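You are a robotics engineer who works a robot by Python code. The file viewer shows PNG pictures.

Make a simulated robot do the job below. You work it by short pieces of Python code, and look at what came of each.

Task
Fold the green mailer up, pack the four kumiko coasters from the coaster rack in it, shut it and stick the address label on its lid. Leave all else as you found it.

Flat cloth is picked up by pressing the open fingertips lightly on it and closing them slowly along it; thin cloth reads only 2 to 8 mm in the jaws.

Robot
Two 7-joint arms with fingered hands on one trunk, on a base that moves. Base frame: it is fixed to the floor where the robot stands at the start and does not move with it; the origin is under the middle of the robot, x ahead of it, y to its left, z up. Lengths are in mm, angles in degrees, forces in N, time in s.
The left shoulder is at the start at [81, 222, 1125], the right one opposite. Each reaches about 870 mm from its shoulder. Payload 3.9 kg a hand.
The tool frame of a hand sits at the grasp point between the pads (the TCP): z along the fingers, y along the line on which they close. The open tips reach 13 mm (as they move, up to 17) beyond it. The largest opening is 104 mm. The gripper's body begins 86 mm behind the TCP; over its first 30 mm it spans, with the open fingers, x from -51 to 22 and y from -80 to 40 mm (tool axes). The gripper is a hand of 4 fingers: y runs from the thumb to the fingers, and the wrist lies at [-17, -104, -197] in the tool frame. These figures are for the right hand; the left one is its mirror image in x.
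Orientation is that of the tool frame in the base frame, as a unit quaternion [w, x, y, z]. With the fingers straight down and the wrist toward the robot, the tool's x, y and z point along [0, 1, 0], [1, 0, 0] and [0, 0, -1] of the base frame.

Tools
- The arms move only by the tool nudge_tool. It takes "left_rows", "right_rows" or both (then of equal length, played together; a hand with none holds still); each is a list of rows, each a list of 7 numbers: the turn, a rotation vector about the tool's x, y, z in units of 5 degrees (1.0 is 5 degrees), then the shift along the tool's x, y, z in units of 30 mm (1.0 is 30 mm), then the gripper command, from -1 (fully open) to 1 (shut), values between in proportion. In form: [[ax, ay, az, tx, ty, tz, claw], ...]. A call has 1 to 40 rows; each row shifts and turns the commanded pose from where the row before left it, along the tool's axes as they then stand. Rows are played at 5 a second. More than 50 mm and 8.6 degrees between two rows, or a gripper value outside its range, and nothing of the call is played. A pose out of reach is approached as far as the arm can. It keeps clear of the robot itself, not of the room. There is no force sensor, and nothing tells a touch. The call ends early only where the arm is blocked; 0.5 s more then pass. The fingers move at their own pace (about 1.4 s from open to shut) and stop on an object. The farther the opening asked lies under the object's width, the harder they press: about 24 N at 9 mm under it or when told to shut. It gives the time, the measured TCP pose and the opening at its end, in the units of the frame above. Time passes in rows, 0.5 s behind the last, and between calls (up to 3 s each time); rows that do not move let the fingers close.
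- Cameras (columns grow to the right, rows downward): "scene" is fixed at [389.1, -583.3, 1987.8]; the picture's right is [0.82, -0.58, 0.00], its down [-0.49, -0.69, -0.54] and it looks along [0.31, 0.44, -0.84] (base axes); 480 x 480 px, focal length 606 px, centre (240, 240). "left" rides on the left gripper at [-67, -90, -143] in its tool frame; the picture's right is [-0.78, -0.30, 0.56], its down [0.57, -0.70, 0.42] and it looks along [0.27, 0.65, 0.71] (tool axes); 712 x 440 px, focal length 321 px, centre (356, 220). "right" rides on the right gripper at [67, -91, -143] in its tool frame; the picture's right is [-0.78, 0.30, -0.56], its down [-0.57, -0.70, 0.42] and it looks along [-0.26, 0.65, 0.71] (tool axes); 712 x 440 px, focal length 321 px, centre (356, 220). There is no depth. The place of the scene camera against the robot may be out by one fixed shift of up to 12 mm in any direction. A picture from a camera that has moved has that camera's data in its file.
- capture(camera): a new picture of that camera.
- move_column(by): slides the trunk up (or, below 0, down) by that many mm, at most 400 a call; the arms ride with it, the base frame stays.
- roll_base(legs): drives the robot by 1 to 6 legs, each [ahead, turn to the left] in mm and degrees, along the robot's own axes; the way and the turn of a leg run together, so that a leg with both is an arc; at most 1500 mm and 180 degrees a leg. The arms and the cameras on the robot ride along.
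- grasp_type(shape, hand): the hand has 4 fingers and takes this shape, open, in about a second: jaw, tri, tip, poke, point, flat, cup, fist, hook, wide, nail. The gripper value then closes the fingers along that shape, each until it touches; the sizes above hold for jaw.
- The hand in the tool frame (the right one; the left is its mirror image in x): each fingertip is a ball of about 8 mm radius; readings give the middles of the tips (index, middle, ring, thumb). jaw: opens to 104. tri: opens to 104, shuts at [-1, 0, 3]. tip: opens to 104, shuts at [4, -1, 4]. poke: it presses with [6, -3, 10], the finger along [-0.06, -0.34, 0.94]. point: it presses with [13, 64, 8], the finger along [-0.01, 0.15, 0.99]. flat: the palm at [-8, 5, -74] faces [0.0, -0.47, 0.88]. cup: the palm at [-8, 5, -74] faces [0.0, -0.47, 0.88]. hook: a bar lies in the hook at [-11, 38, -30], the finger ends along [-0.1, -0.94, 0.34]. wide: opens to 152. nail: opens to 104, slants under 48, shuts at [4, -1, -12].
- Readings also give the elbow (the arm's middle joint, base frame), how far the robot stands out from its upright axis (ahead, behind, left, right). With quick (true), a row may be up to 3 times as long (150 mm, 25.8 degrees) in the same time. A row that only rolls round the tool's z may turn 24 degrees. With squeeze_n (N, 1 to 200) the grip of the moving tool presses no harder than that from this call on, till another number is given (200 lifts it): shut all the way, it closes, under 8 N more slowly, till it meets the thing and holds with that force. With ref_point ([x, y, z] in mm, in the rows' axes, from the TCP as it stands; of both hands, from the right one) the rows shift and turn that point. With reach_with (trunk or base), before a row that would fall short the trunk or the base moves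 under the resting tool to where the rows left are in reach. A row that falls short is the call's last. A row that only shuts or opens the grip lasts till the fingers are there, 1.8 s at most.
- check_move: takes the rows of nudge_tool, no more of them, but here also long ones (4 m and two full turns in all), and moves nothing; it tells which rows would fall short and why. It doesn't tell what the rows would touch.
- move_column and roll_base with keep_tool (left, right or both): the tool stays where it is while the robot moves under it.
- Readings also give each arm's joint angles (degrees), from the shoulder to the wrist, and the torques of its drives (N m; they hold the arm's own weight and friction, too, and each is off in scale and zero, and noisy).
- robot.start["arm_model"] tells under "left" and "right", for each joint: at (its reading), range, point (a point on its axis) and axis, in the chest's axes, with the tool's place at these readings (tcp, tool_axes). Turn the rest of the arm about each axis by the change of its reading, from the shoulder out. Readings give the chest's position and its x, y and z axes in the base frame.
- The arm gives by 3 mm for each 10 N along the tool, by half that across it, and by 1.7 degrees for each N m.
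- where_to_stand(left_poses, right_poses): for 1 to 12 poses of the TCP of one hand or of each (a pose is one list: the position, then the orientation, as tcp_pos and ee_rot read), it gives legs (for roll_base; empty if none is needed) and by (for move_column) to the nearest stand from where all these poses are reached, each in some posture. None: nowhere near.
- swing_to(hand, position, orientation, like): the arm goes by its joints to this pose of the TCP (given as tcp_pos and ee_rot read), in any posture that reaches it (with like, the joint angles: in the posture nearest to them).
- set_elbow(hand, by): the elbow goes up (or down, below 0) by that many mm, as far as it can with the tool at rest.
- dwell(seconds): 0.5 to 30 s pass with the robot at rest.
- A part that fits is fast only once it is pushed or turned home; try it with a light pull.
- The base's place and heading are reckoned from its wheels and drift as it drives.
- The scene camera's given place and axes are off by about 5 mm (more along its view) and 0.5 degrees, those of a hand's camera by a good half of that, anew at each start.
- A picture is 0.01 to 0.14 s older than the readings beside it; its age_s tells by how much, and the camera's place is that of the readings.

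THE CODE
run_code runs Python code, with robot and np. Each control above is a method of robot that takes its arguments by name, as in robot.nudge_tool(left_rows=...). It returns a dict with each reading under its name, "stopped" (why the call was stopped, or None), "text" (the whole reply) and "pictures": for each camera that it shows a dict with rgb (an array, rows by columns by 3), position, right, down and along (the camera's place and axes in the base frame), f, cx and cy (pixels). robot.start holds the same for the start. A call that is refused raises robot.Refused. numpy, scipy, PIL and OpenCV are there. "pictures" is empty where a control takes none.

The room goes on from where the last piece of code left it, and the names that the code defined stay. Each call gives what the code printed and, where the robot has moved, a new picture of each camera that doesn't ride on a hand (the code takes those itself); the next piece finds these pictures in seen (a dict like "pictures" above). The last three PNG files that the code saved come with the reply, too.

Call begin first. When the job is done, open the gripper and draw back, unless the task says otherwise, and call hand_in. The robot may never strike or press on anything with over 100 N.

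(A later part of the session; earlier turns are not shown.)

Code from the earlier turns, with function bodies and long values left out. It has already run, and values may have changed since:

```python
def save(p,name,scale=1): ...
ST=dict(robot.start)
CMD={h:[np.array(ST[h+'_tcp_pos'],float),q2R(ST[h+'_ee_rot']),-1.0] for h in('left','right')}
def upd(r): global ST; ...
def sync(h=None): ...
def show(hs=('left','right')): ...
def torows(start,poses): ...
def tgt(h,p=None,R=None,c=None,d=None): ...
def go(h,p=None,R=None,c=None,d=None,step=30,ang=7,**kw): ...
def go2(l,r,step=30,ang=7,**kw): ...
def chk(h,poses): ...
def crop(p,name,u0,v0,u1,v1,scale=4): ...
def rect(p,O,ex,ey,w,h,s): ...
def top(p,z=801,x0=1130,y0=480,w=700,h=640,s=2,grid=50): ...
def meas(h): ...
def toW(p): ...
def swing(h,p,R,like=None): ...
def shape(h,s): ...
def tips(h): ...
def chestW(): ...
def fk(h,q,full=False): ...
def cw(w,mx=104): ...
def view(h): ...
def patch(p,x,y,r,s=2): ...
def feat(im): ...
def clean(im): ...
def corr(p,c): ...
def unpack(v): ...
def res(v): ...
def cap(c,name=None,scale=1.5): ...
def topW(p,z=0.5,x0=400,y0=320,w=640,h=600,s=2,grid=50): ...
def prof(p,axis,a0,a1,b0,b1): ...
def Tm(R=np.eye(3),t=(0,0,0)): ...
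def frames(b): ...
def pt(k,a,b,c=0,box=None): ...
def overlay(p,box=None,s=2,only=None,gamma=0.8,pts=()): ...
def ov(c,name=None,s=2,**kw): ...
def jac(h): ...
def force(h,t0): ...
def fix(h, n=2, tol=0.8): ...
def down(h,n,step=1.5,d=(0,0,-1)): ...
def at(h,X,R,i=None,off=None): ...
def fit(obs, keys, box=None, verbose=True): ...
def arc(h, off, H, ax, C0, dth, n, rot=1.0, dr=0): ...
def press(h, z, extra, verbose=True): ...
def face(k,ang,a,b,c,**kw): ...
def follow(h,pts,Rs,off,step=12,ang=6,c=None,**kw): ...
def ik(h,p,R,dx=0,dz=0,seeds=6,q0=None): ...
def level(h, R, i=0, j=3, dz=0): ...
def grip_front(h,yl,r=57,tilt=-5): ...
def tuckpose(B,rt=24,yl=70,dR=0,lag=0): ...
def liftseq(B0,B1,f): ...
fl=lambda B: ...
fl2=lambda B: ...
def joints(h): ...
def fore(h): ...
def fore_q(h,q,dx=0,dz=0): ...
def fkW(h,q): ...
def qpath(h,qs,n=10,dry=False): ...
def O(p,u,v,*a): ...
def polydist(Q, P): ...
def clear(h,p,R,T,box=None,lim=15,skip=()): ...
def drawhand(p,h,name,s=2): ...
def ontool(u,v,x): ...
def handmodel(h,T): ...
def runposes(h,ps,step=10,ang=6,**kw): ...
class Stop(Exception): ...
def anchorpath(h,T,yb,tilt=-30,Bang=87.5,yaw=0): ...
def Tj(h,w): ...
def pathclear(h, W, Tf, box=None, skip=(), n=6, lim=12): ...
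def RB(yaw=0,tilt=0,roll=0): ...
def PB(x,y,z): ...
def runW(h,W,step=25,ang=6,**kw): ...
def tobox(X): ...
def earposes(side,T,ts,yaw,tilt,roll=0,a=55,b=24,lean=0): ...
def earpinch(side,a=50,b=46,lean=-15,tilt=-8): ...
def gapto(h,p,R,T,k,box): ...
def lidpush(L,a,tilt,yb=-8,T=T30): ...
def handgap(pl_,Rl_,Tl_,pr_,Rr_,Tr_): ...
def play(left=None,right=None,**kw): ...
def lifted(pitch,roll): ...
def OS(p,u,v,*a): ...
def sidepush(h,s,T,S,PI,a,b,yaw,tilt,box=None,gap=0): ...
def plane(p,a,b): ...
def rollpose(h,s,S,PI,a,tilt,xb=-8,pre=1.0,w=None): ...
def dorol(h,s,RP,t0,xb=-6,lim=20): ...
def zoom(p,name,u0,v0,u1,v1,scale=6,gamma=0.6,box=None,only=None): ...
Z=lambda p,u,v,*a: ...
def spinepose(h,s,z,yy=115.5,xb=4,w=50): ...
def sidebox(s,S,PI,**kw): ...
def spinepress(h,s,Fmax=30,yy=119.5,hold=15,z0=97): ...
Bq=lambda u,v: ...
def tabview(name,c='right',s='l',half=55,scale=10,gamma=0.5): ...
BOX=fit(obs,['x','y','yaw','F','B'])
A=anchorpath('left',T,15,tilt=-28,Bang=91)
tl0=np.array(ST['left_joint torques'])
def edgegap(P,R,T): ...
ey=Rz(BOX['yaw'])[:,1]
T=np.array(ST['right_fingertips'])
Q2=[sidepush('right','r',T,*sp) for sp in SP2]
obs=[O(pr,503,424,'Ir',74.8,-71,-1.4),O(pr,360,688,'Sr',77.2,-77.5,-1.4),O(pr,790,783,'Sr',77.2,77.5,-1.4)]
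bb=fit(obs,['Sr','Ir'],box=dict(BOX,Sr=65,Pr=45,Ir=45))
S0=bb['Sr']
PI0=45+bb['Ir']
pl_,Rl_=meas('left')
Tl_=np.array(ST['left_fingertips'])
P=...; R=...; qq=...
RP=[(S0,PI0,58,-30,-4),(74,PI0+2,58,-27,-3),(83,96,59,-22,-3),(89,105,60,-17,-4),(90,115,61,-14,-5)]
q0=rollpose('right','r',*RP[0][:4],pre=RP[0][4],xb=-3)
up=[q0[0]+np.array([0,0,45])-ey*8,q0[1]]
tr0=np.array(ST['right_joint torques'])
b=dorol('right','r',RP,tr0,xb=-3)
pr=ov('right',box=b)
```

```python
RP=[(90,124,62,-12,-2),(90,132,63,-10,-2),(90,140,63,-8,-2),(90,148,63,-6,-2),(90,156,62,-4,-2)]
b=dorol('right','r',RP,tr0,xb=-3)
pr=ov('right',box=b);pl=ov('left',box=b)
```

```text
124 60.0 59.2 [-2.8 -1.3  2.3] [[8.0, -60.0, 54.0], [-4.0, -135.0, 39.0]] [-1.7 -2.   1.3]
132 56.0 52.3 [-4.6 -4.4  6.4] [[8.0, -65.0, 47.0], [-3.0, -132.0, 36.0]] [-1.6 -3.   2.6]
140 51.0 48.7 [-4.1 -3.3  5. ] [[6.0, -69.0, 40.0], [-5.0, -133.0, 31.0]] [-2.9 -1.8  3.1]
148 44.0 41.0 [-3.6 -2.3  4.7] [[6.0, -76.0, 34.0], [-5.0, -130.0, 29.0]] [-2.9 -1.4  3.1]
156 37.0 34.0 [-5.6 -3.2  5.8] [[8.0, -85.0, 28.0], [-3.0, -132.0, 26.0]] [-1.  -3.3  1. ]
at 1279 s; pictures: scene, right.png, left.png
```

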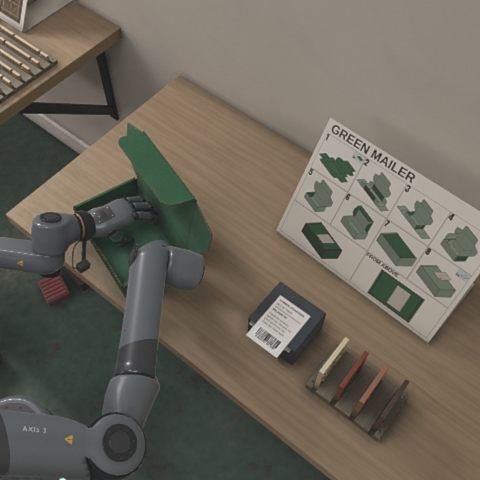

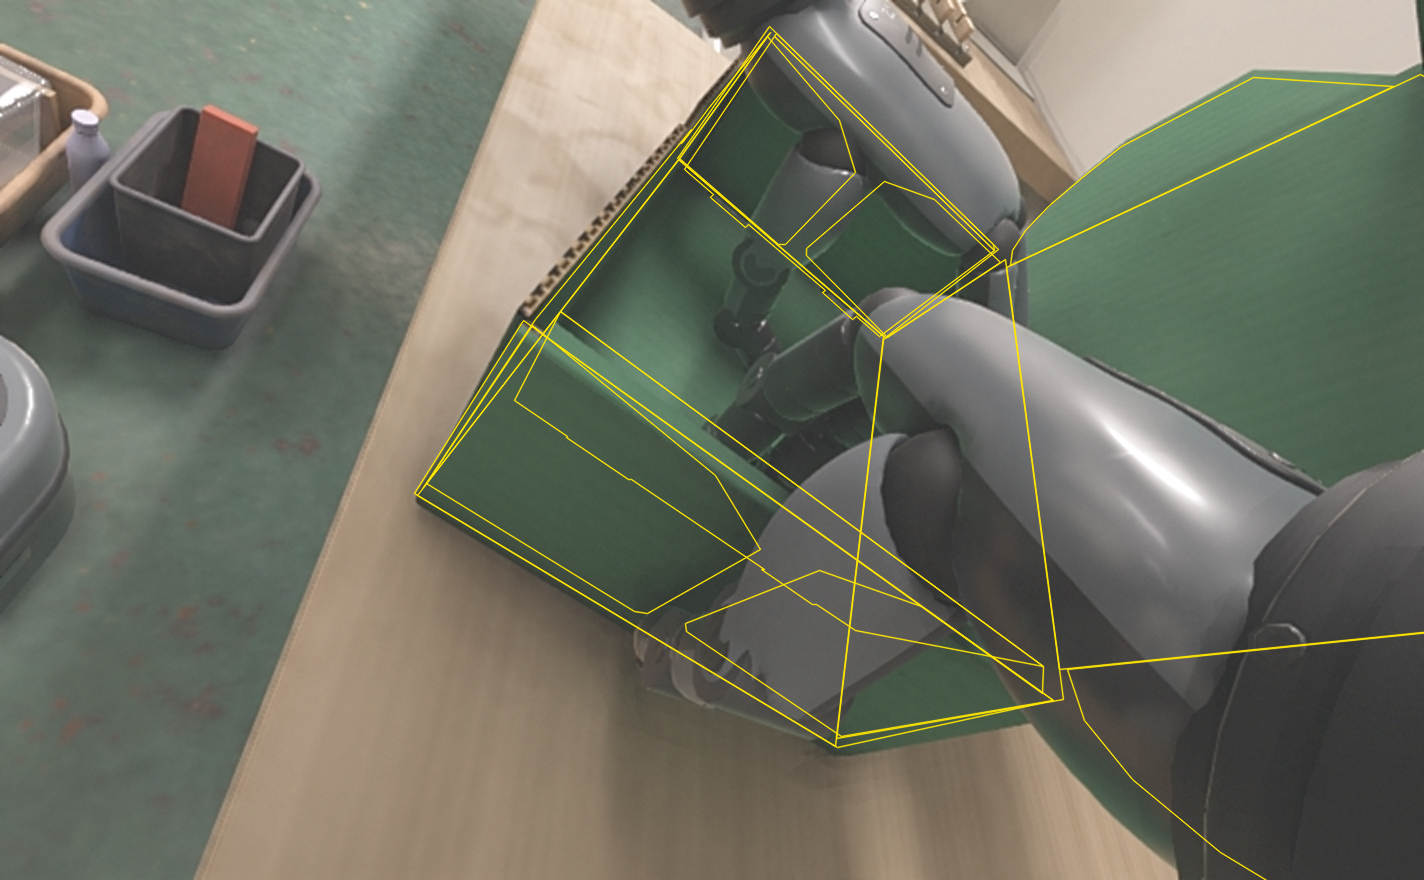

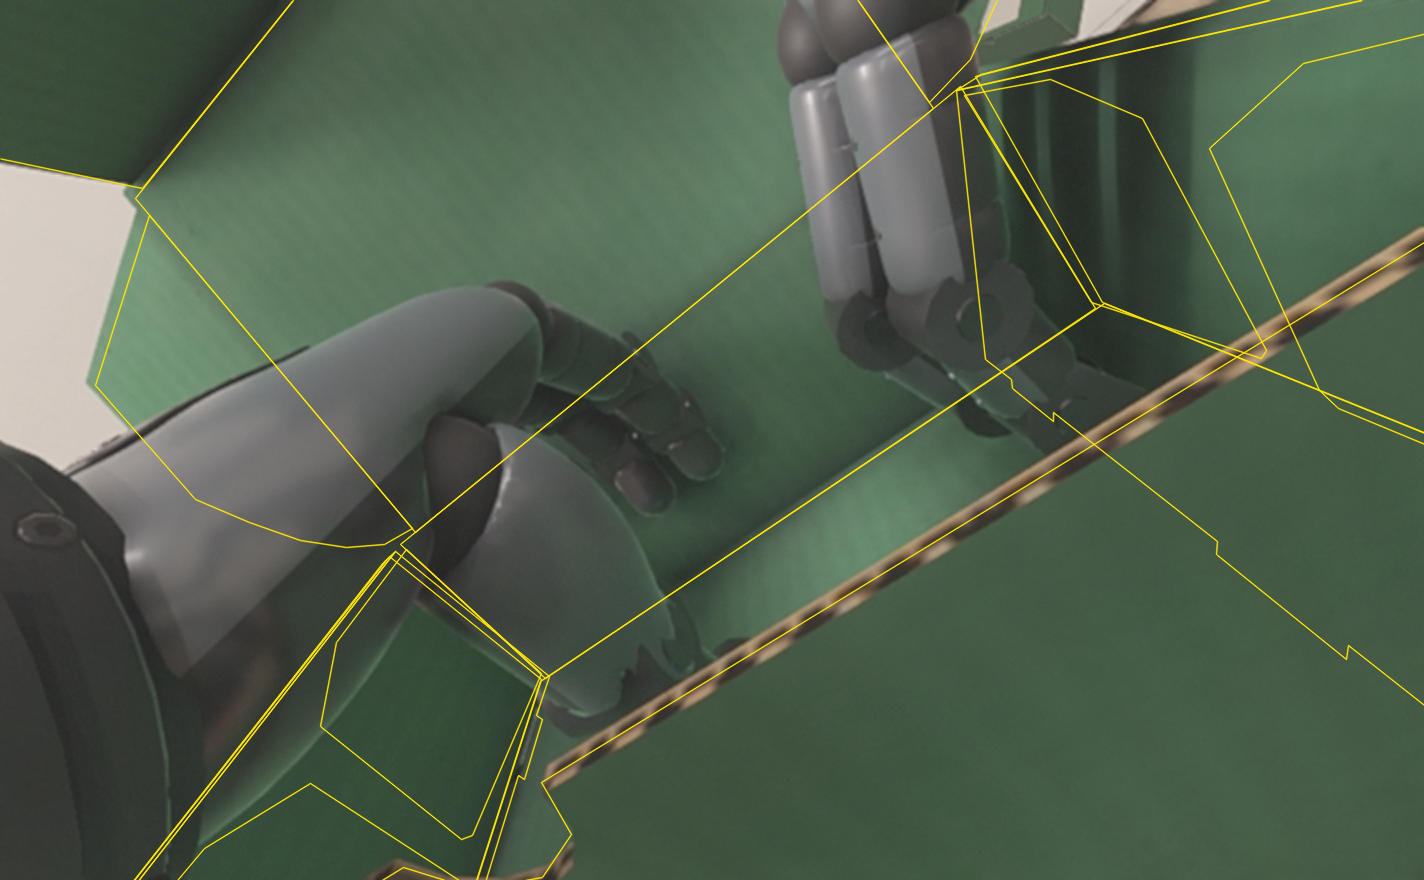

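```python
RP=[(90,164,61,-3,-2),(90,171,60,-2,-1),(90,177,59,-2,0)]
b=dorol('right','r',RP,tr0,xb=-3)
go('right',c=1.0,squeeze_n=24);upd(robot.dwell(seconds=2))
print(ST['right_gripper_width'],tobox(tips('right')).round(1).tolist(),force('right',tr0));show()
BOX.update(Sr=90,Pr=86,Ir=92)
pr=ov('right');pl=ov('left')
```

```text
164 28.0 27.6 [-5.3 -2.7  5.9] [[8.0, -90.0, 24.0], [-3.0, -130.0, 23.0]] [-0.9 -2.7  2.1]
171 19.0 24.8 [-1.4  1.7  6.7] [[7.0, -92.0, 24.0], [-3.0, -129.0, 23.0]] [-0.3 -0.8  3.3]
177 12.0 23.3 [-1.6  3.8  6.9] [[7.0, -94.0, 23.0], [-4.0, -129.0, 24.0]] [-0.1  1.7  4.2]
22.7 [[-11.0, -97.6, 23.7], [7.6, -97.8, 22.6], [28.6, -96.8, 27.0], [-3.0, -128.7, 24.0]] [-2.1  2.8  6.4]
left p [-5.7 12.6 27.9] err [-0.8 -0.1  9.2] rerr [-0.4 -0.2 -0.1] w 61.7 q [ 20.7  21.  -50.1  85.7 -29.6 -40.5  70. ]
right p [ -68.7 -107.4   25.4] err [ 0.  -0.9  3.3] rerr [ 0.5  0.  -0.1] w 22.7 q [ 38.2  46.2 -47.8  92.5  84.8 -56.4 -42.8]
t 1284.0 stopped None
at 1284 s; pictures: scene, right.png, left.png
```

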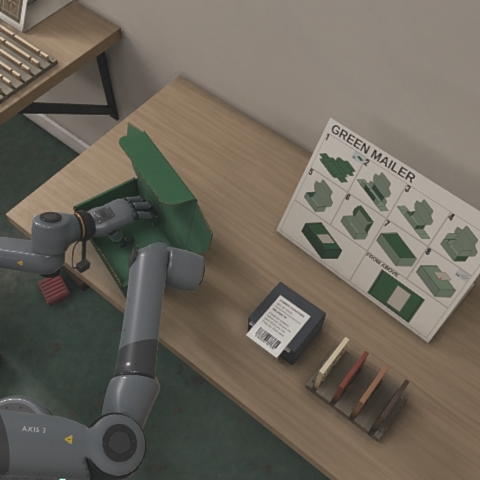

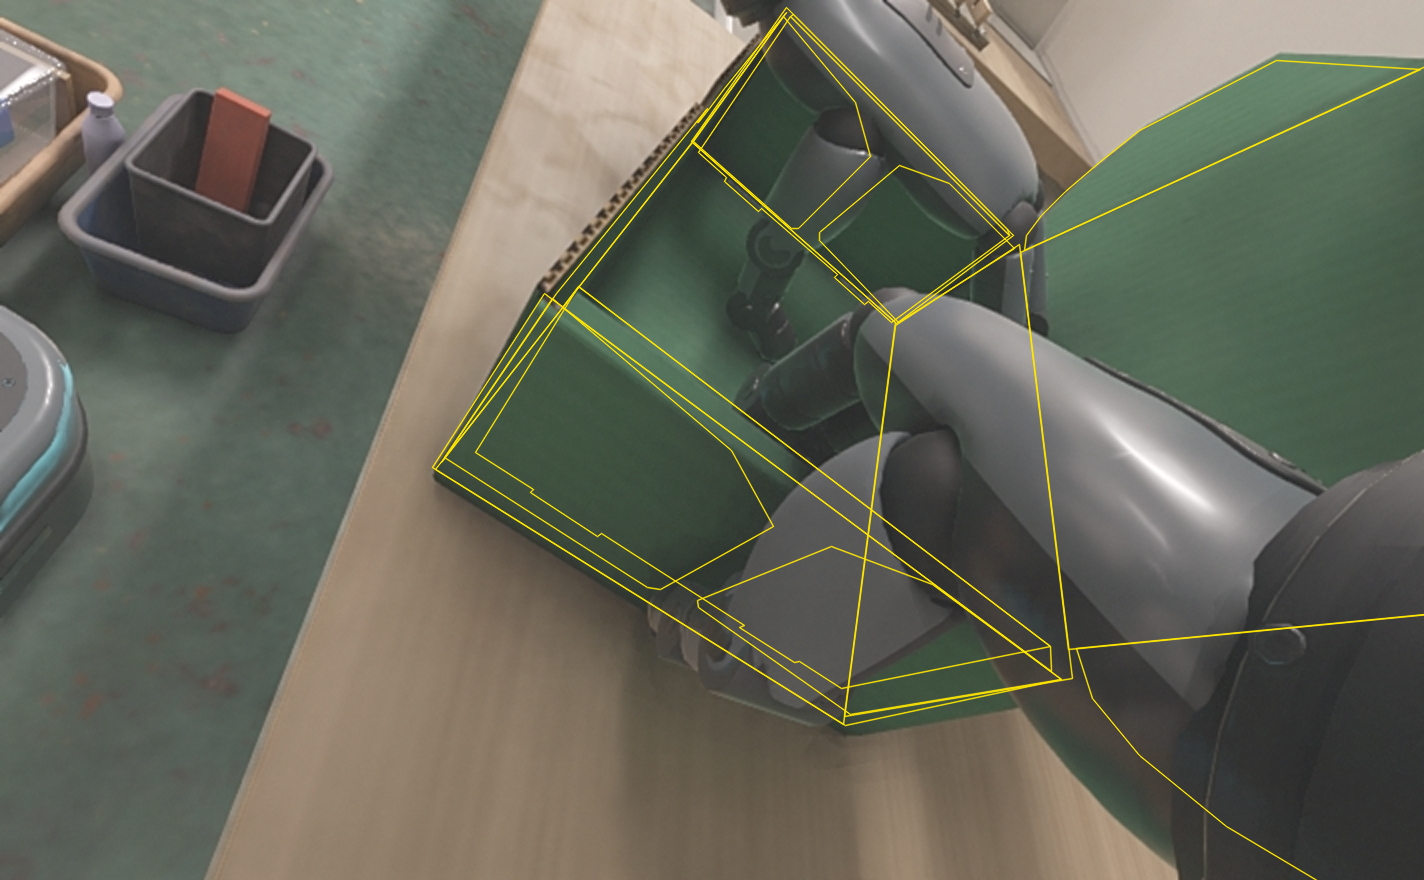

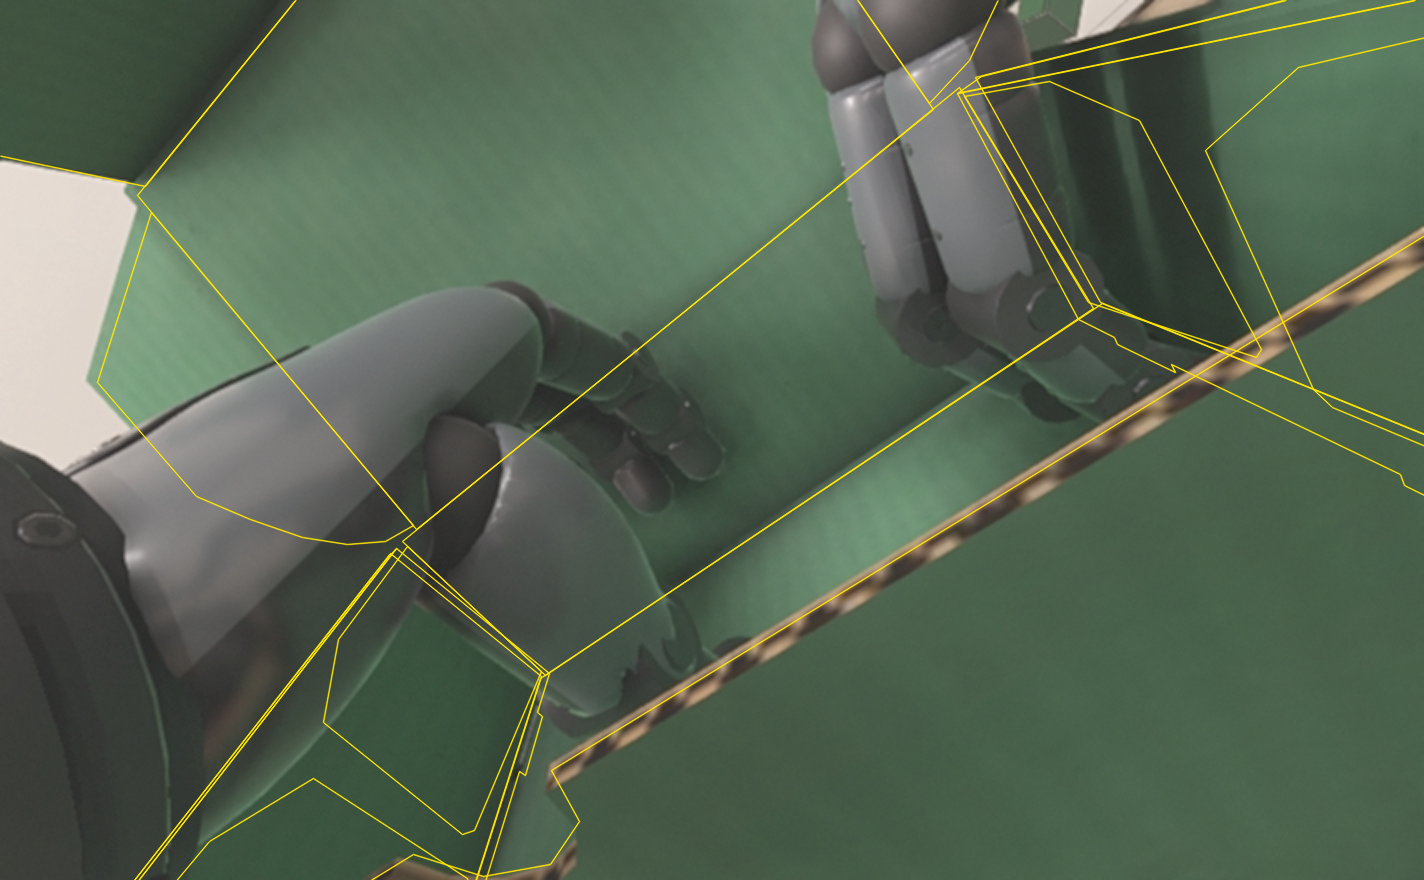

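```python
go('left',d=[0,0,14],step=4);sync('left')
W=[[CMD['left'][0],CMD['left'][1],56],[A[3][0],A[3][1],40],[A[2][0],A[2][1],30],[PB(5,15,100),RB(-10,-15),15],[PB(18,10,105),RB(-30,0),10]]
pathclear('left',W,lambda w:Tj('left',w));pr_,Rr_=meas('right');Tr_=np.array(ST['right_fingertips'])
print([handgap(p,R,Tj('left',w),pr_,Rr_,Tr_) for p,R,w in W])
runW('left',W[1:],step=15)
p=tabview('t1.png','left','r');save(p,'l.png',2);print(ST['right_gripper_width'])
```

```text
[-15.  15.  38.] {'floor': (6, 'thumb'), 'B': (6, 'idx')} ik 0.0 45.5 fore [-220.   52.  111.] elb [-443.  306.  165.]
[-19.  16.  65.] {} ik 0.0 47.2 fore [-224.   50.  139.] elb [-440.  314.  169.]
[-33.  19. 100.] {} ik 0.0 38.3 fore [-208.   58.  231.] elb [-410.  332.  192.]
[-22.  11. 105.] {} ik 0.0 47.5 fore [-137.   58.  292.] elb [-346.  324.  244.]
[63, 65, 67, 71, 63]
13.9
at 1290 s; pictures: scene, t1.png, l.png
```

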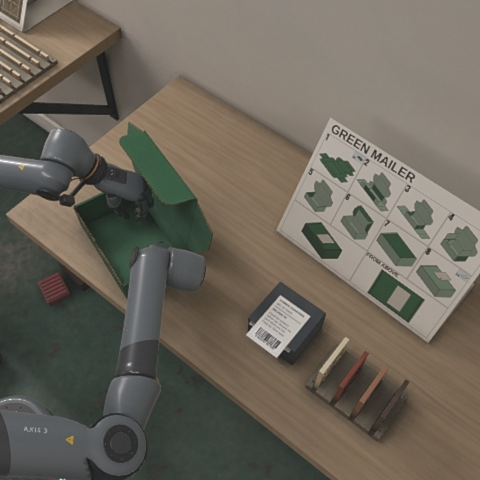

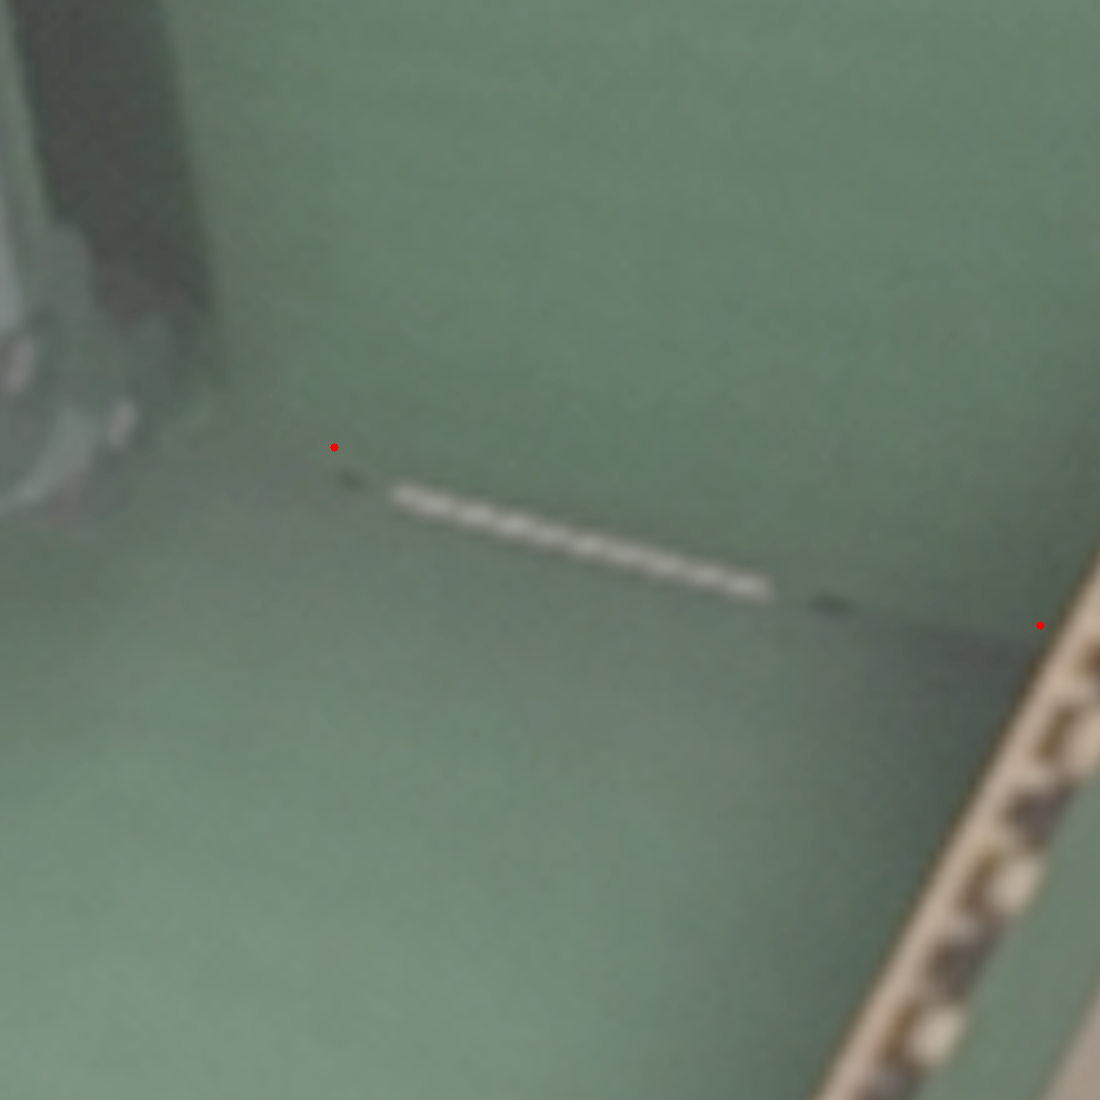

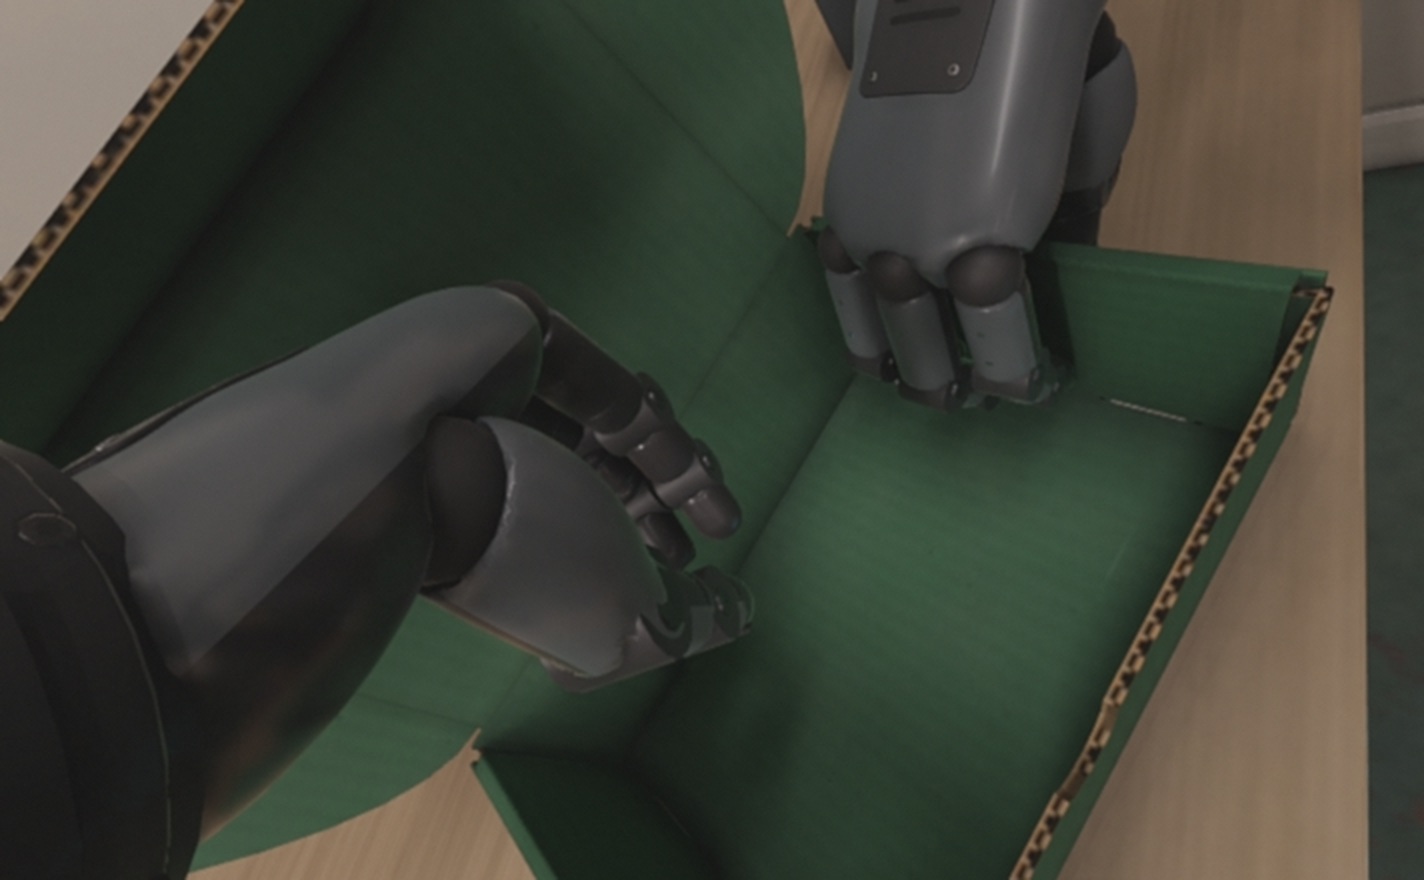

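```python
print(tobox(tips('right')).round(1).tolist(),force('right',tr0))
sync('right');go('right',c=cw(17));upd(robot.dwell(seconds=0.5));print(ST['right_gripper_width'],tobox(tips('right')).round(1).tolist())
z=tips('right')[1,2];go('right',d=[0,0,18-z],step=3);sync('right')
go('right',c=1.0);upd(robot.dwell(seconds=2));print(ST['right_gripper_width'],tobox(tips('right')).round(1).tolist(),force('right',tr0))
p=tabview('t1.png','left','r')
```

```text
[[-11.1, -105.9, 21.8], [8.7, -105.4, 20.6], [28.9, -103.5, 24.6], [-2.9, -127.1, 21.3]] [-5.6 -3.8  8.6]
17.9 [[-13.1, -103.8, 21.8], [6.8, -104.3, 21.7], [26.6, -103.9, 24.1], [-5.1, -128.6, 21.5]]
10.0 [[-11.6, -105.9, 16.4], [6.7, -107.6, 16.1], [27.2, -109.8, 19.1], [-5.6, -126.4, 17.4]] [-5.6 -3.6  3.6]
at 1295 s; pictures: scene, t1.png
```

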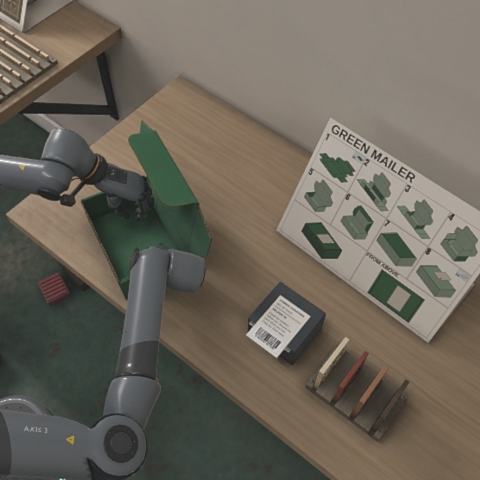

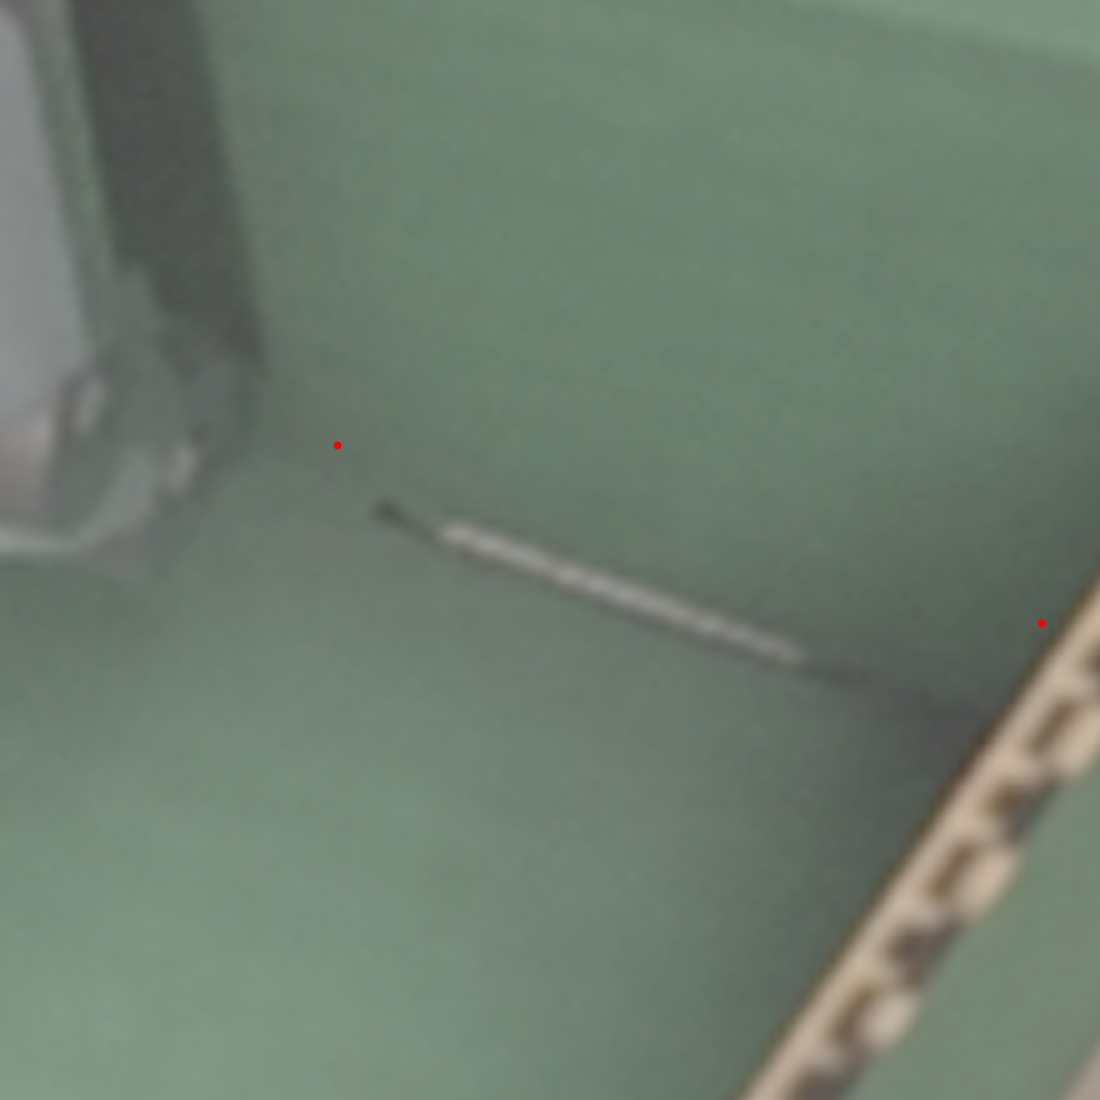

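```python
upd(robot.dwell(seconds=10));print(ST['right_gripper_width'])
sync('right');t0=np.array(ST['right_joint torques'])
for i in range(8):
    go('right',d=[0,0,-2.5],step=2.5);F=force('right',t0);print(F,tobox(tips('right'))[[1,3]].round(1).tolist(),ST['right_gripper_width'])
    if F[2]>24: break
upd(robot.dwell(seconds=25));print(ST['right_gripper_width'],force('right',t0))
p=tabview('t1.png','left','r');pl=ov('left')
```

```text
9.3
[0.7 0.6 2.1] [[6.6, -107.2, 14.8], [-4.2, -127.5, 15.3]] 9.4
[-2.3 -2.8  8.4] [[7.9, -107.4, 15.0], [-4.2, -127.4, 15.0]] 9.8
[-4.  -4.4 11.6] [[7.9, -106.6, 16.3], [-4.2, -126.6, 16.2]] 10.1
[-2.2 -6.  14.9] [[7.9, -106.4, 16.1], [-4.2, -126.4, 16.0]] 10.3
[-2.  -4.4 16.3] [[8.3, -106.5, 15.2], [-3.8, -126.5, 15.1]] 10.8
[-1.6 -4.9 18.8] [[7.8, -106.5, 15.1], [-4.0, -125.9, 15.6]] 11.2
[-4.2 -7.  23.4] [[7.4, -105.6, 14.2], [-4.3, -125.0, 14.7]] 11.1
[-6.8 -9.5 27.7] [[7.5, -105.6, 13.9], [-4.2, -125.0, 14.4]] 11.2
11.2 [-3.7 -6.9 25.5]
at 1334 s; pictures: scene, t1.png, left.png
```

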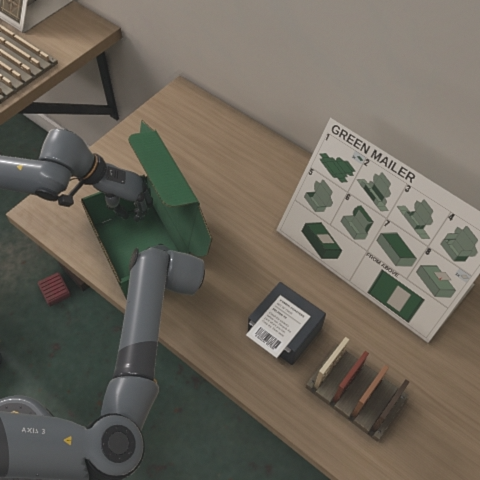

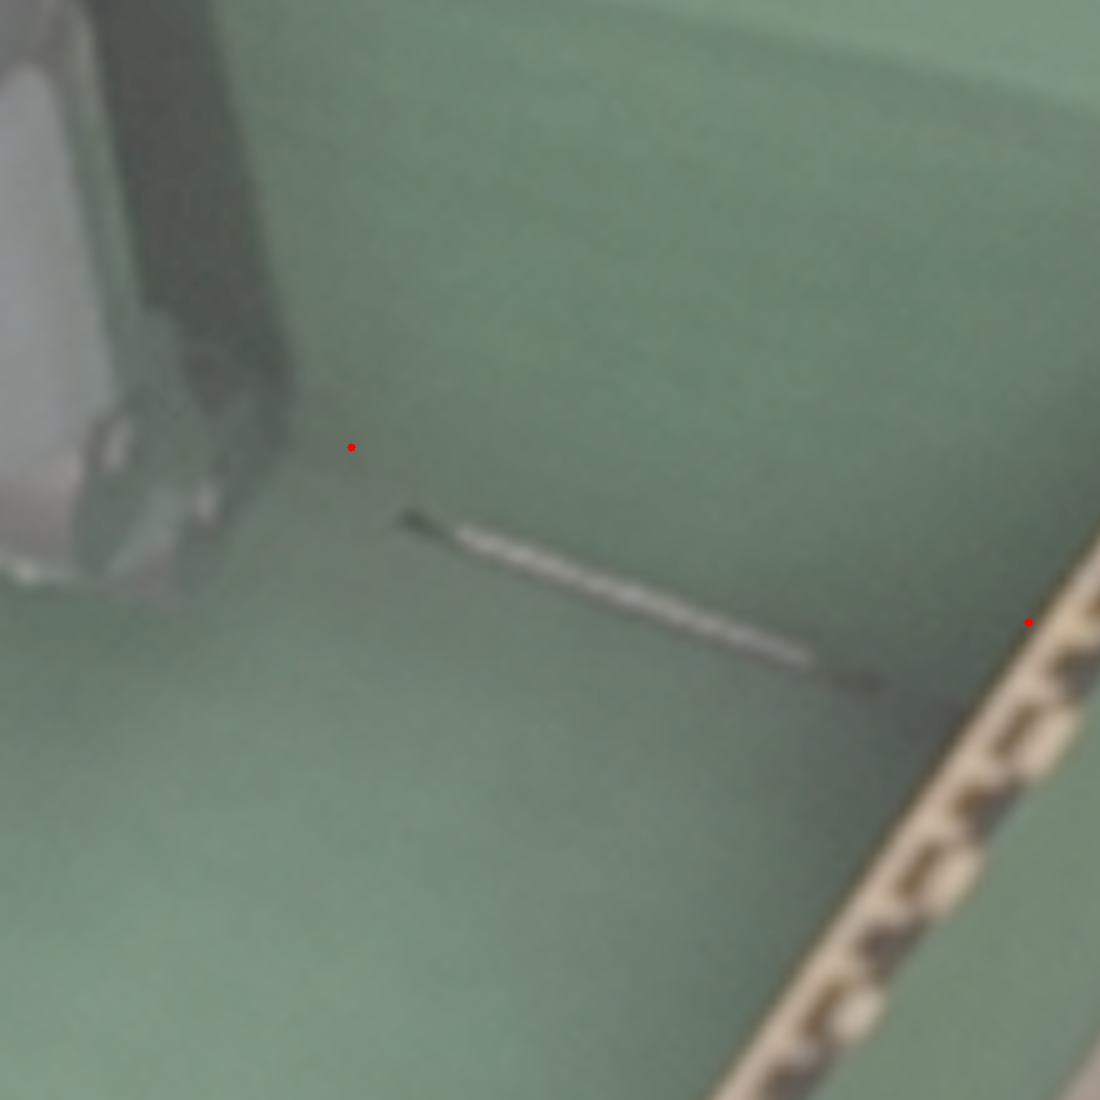

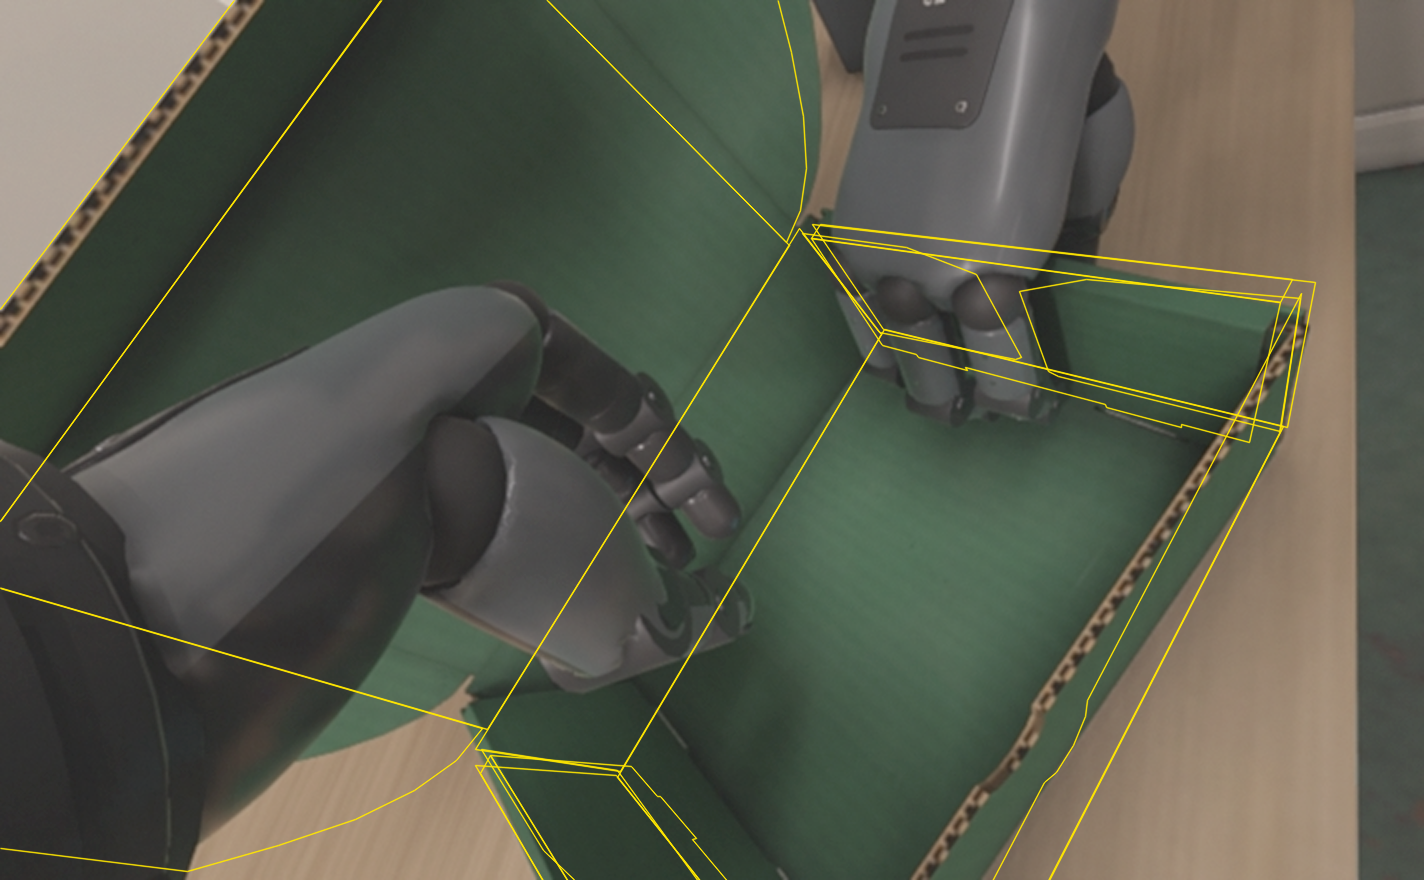

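```python
go('right',d=[0,0,14],step=3);print(force('right',t0),tobox(tips('right'))[[1,3]].round(1).tolist(),ST['right_gripper_width'])
upd(robot.dwell(seconds=3));print(ST['right_gripper_width']);p=tabview('t0.png','left','r')
go('right',d=[0,0,5],step=3)
go('right',c=cw(24));upd(robot.dwell(seconds=1))
print(tobox(tips('right'))[[1,3]].round(1).tolist(),ST['right_gripper_width'])
p=tabview('t1.png','left','r')
go('right',c=cw(50),d=[0,3,4]);upd(robot.dwell(seconds=1))
p=tabview('t2.png','left','r')
```

```text
[ 1.3 -0.8  6.1] [[7.5, -106.9, 13.8], [-3.7, -127.4, 15.5]] 10.8
10.8
[[6.3, -96.7, 12.4], [-4.4, -138.2, 14.0]] 25.3
at 1343 s; pictures: scene, t0.png, t1.png, t2.png
```

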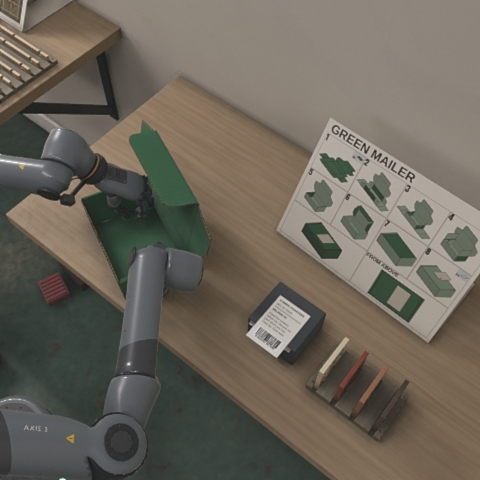

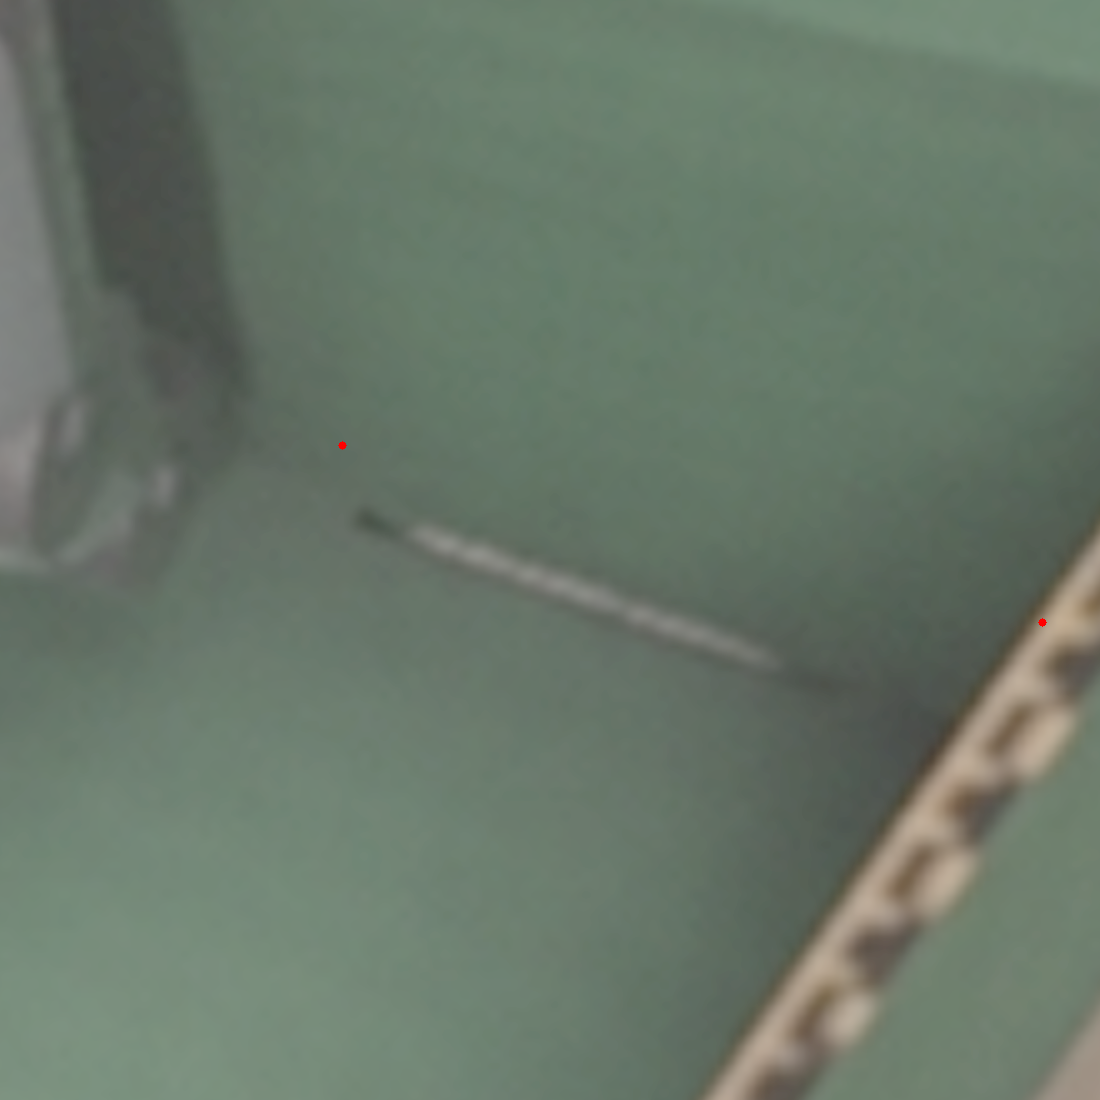

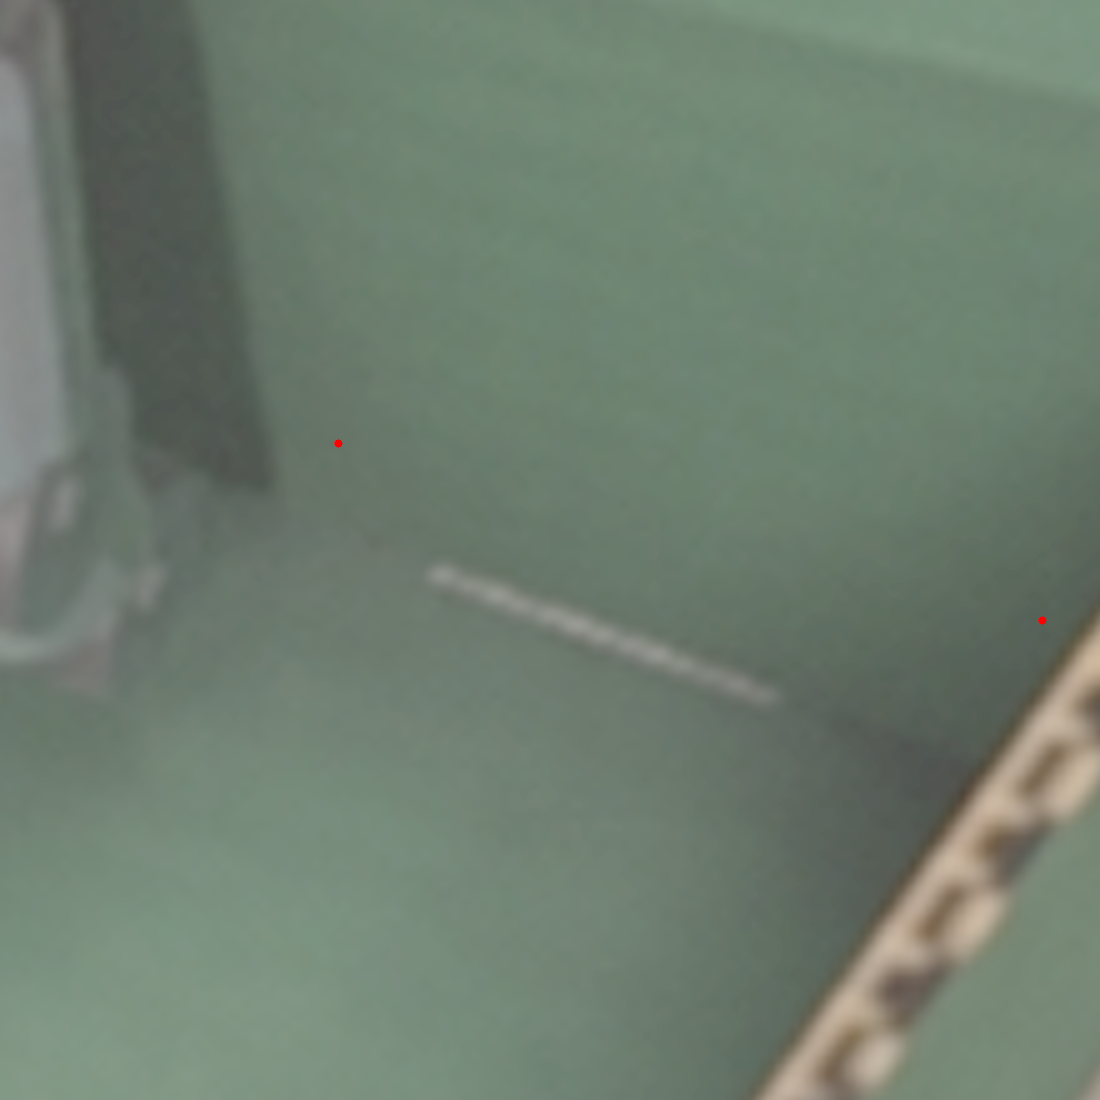

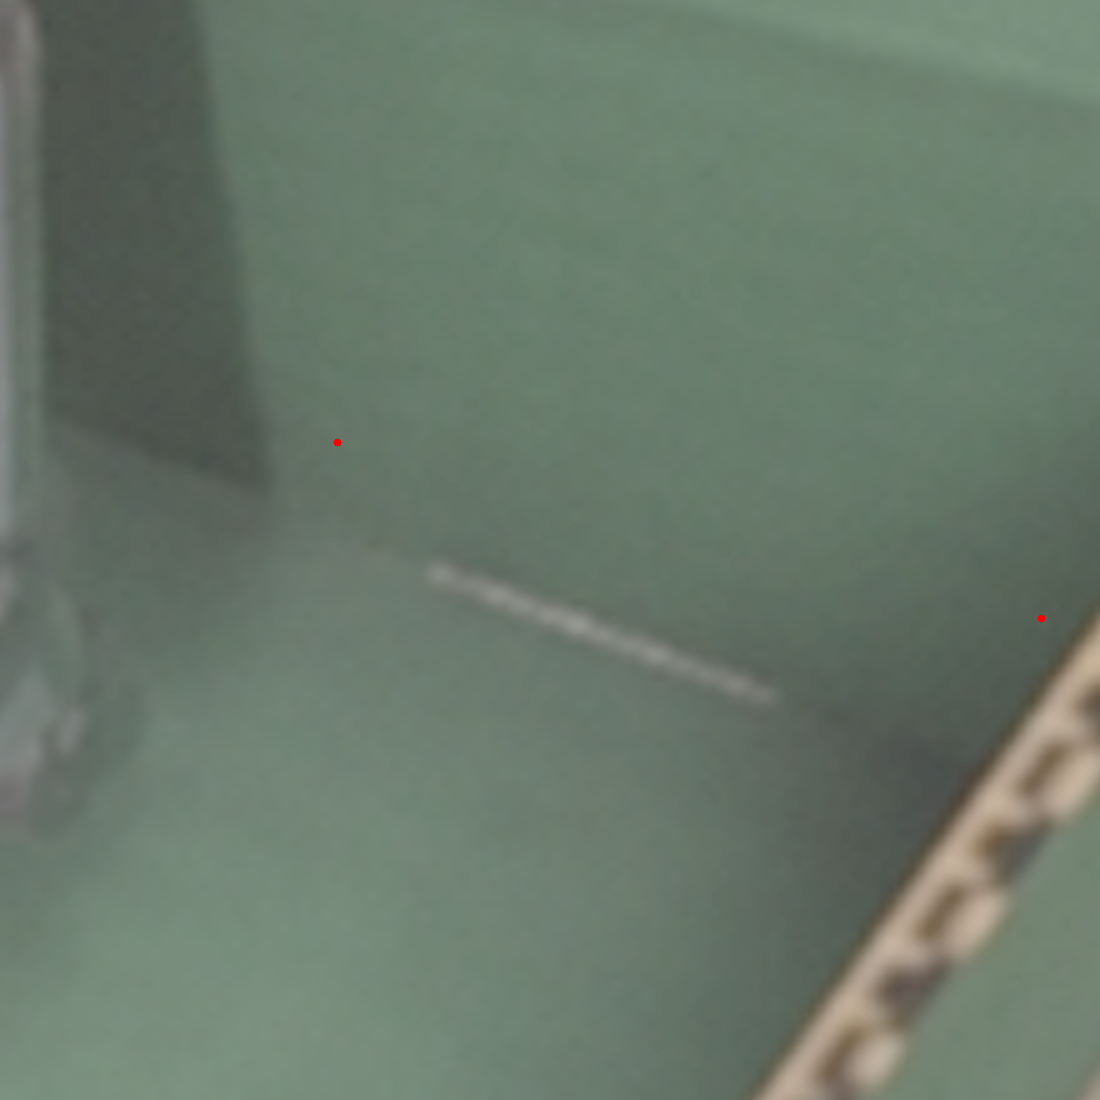

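```python
go('right',d=[0,0,105],step=15);upd(robot.dwell(seconds=1))
BOX.update(yaw=-18,x=-29,y=6)
pl=ov('left');pr=ov('right');ps=ov('scene')
```

```text
at 1346 s; pictures: scene, left.png, right.png, scene.png
```

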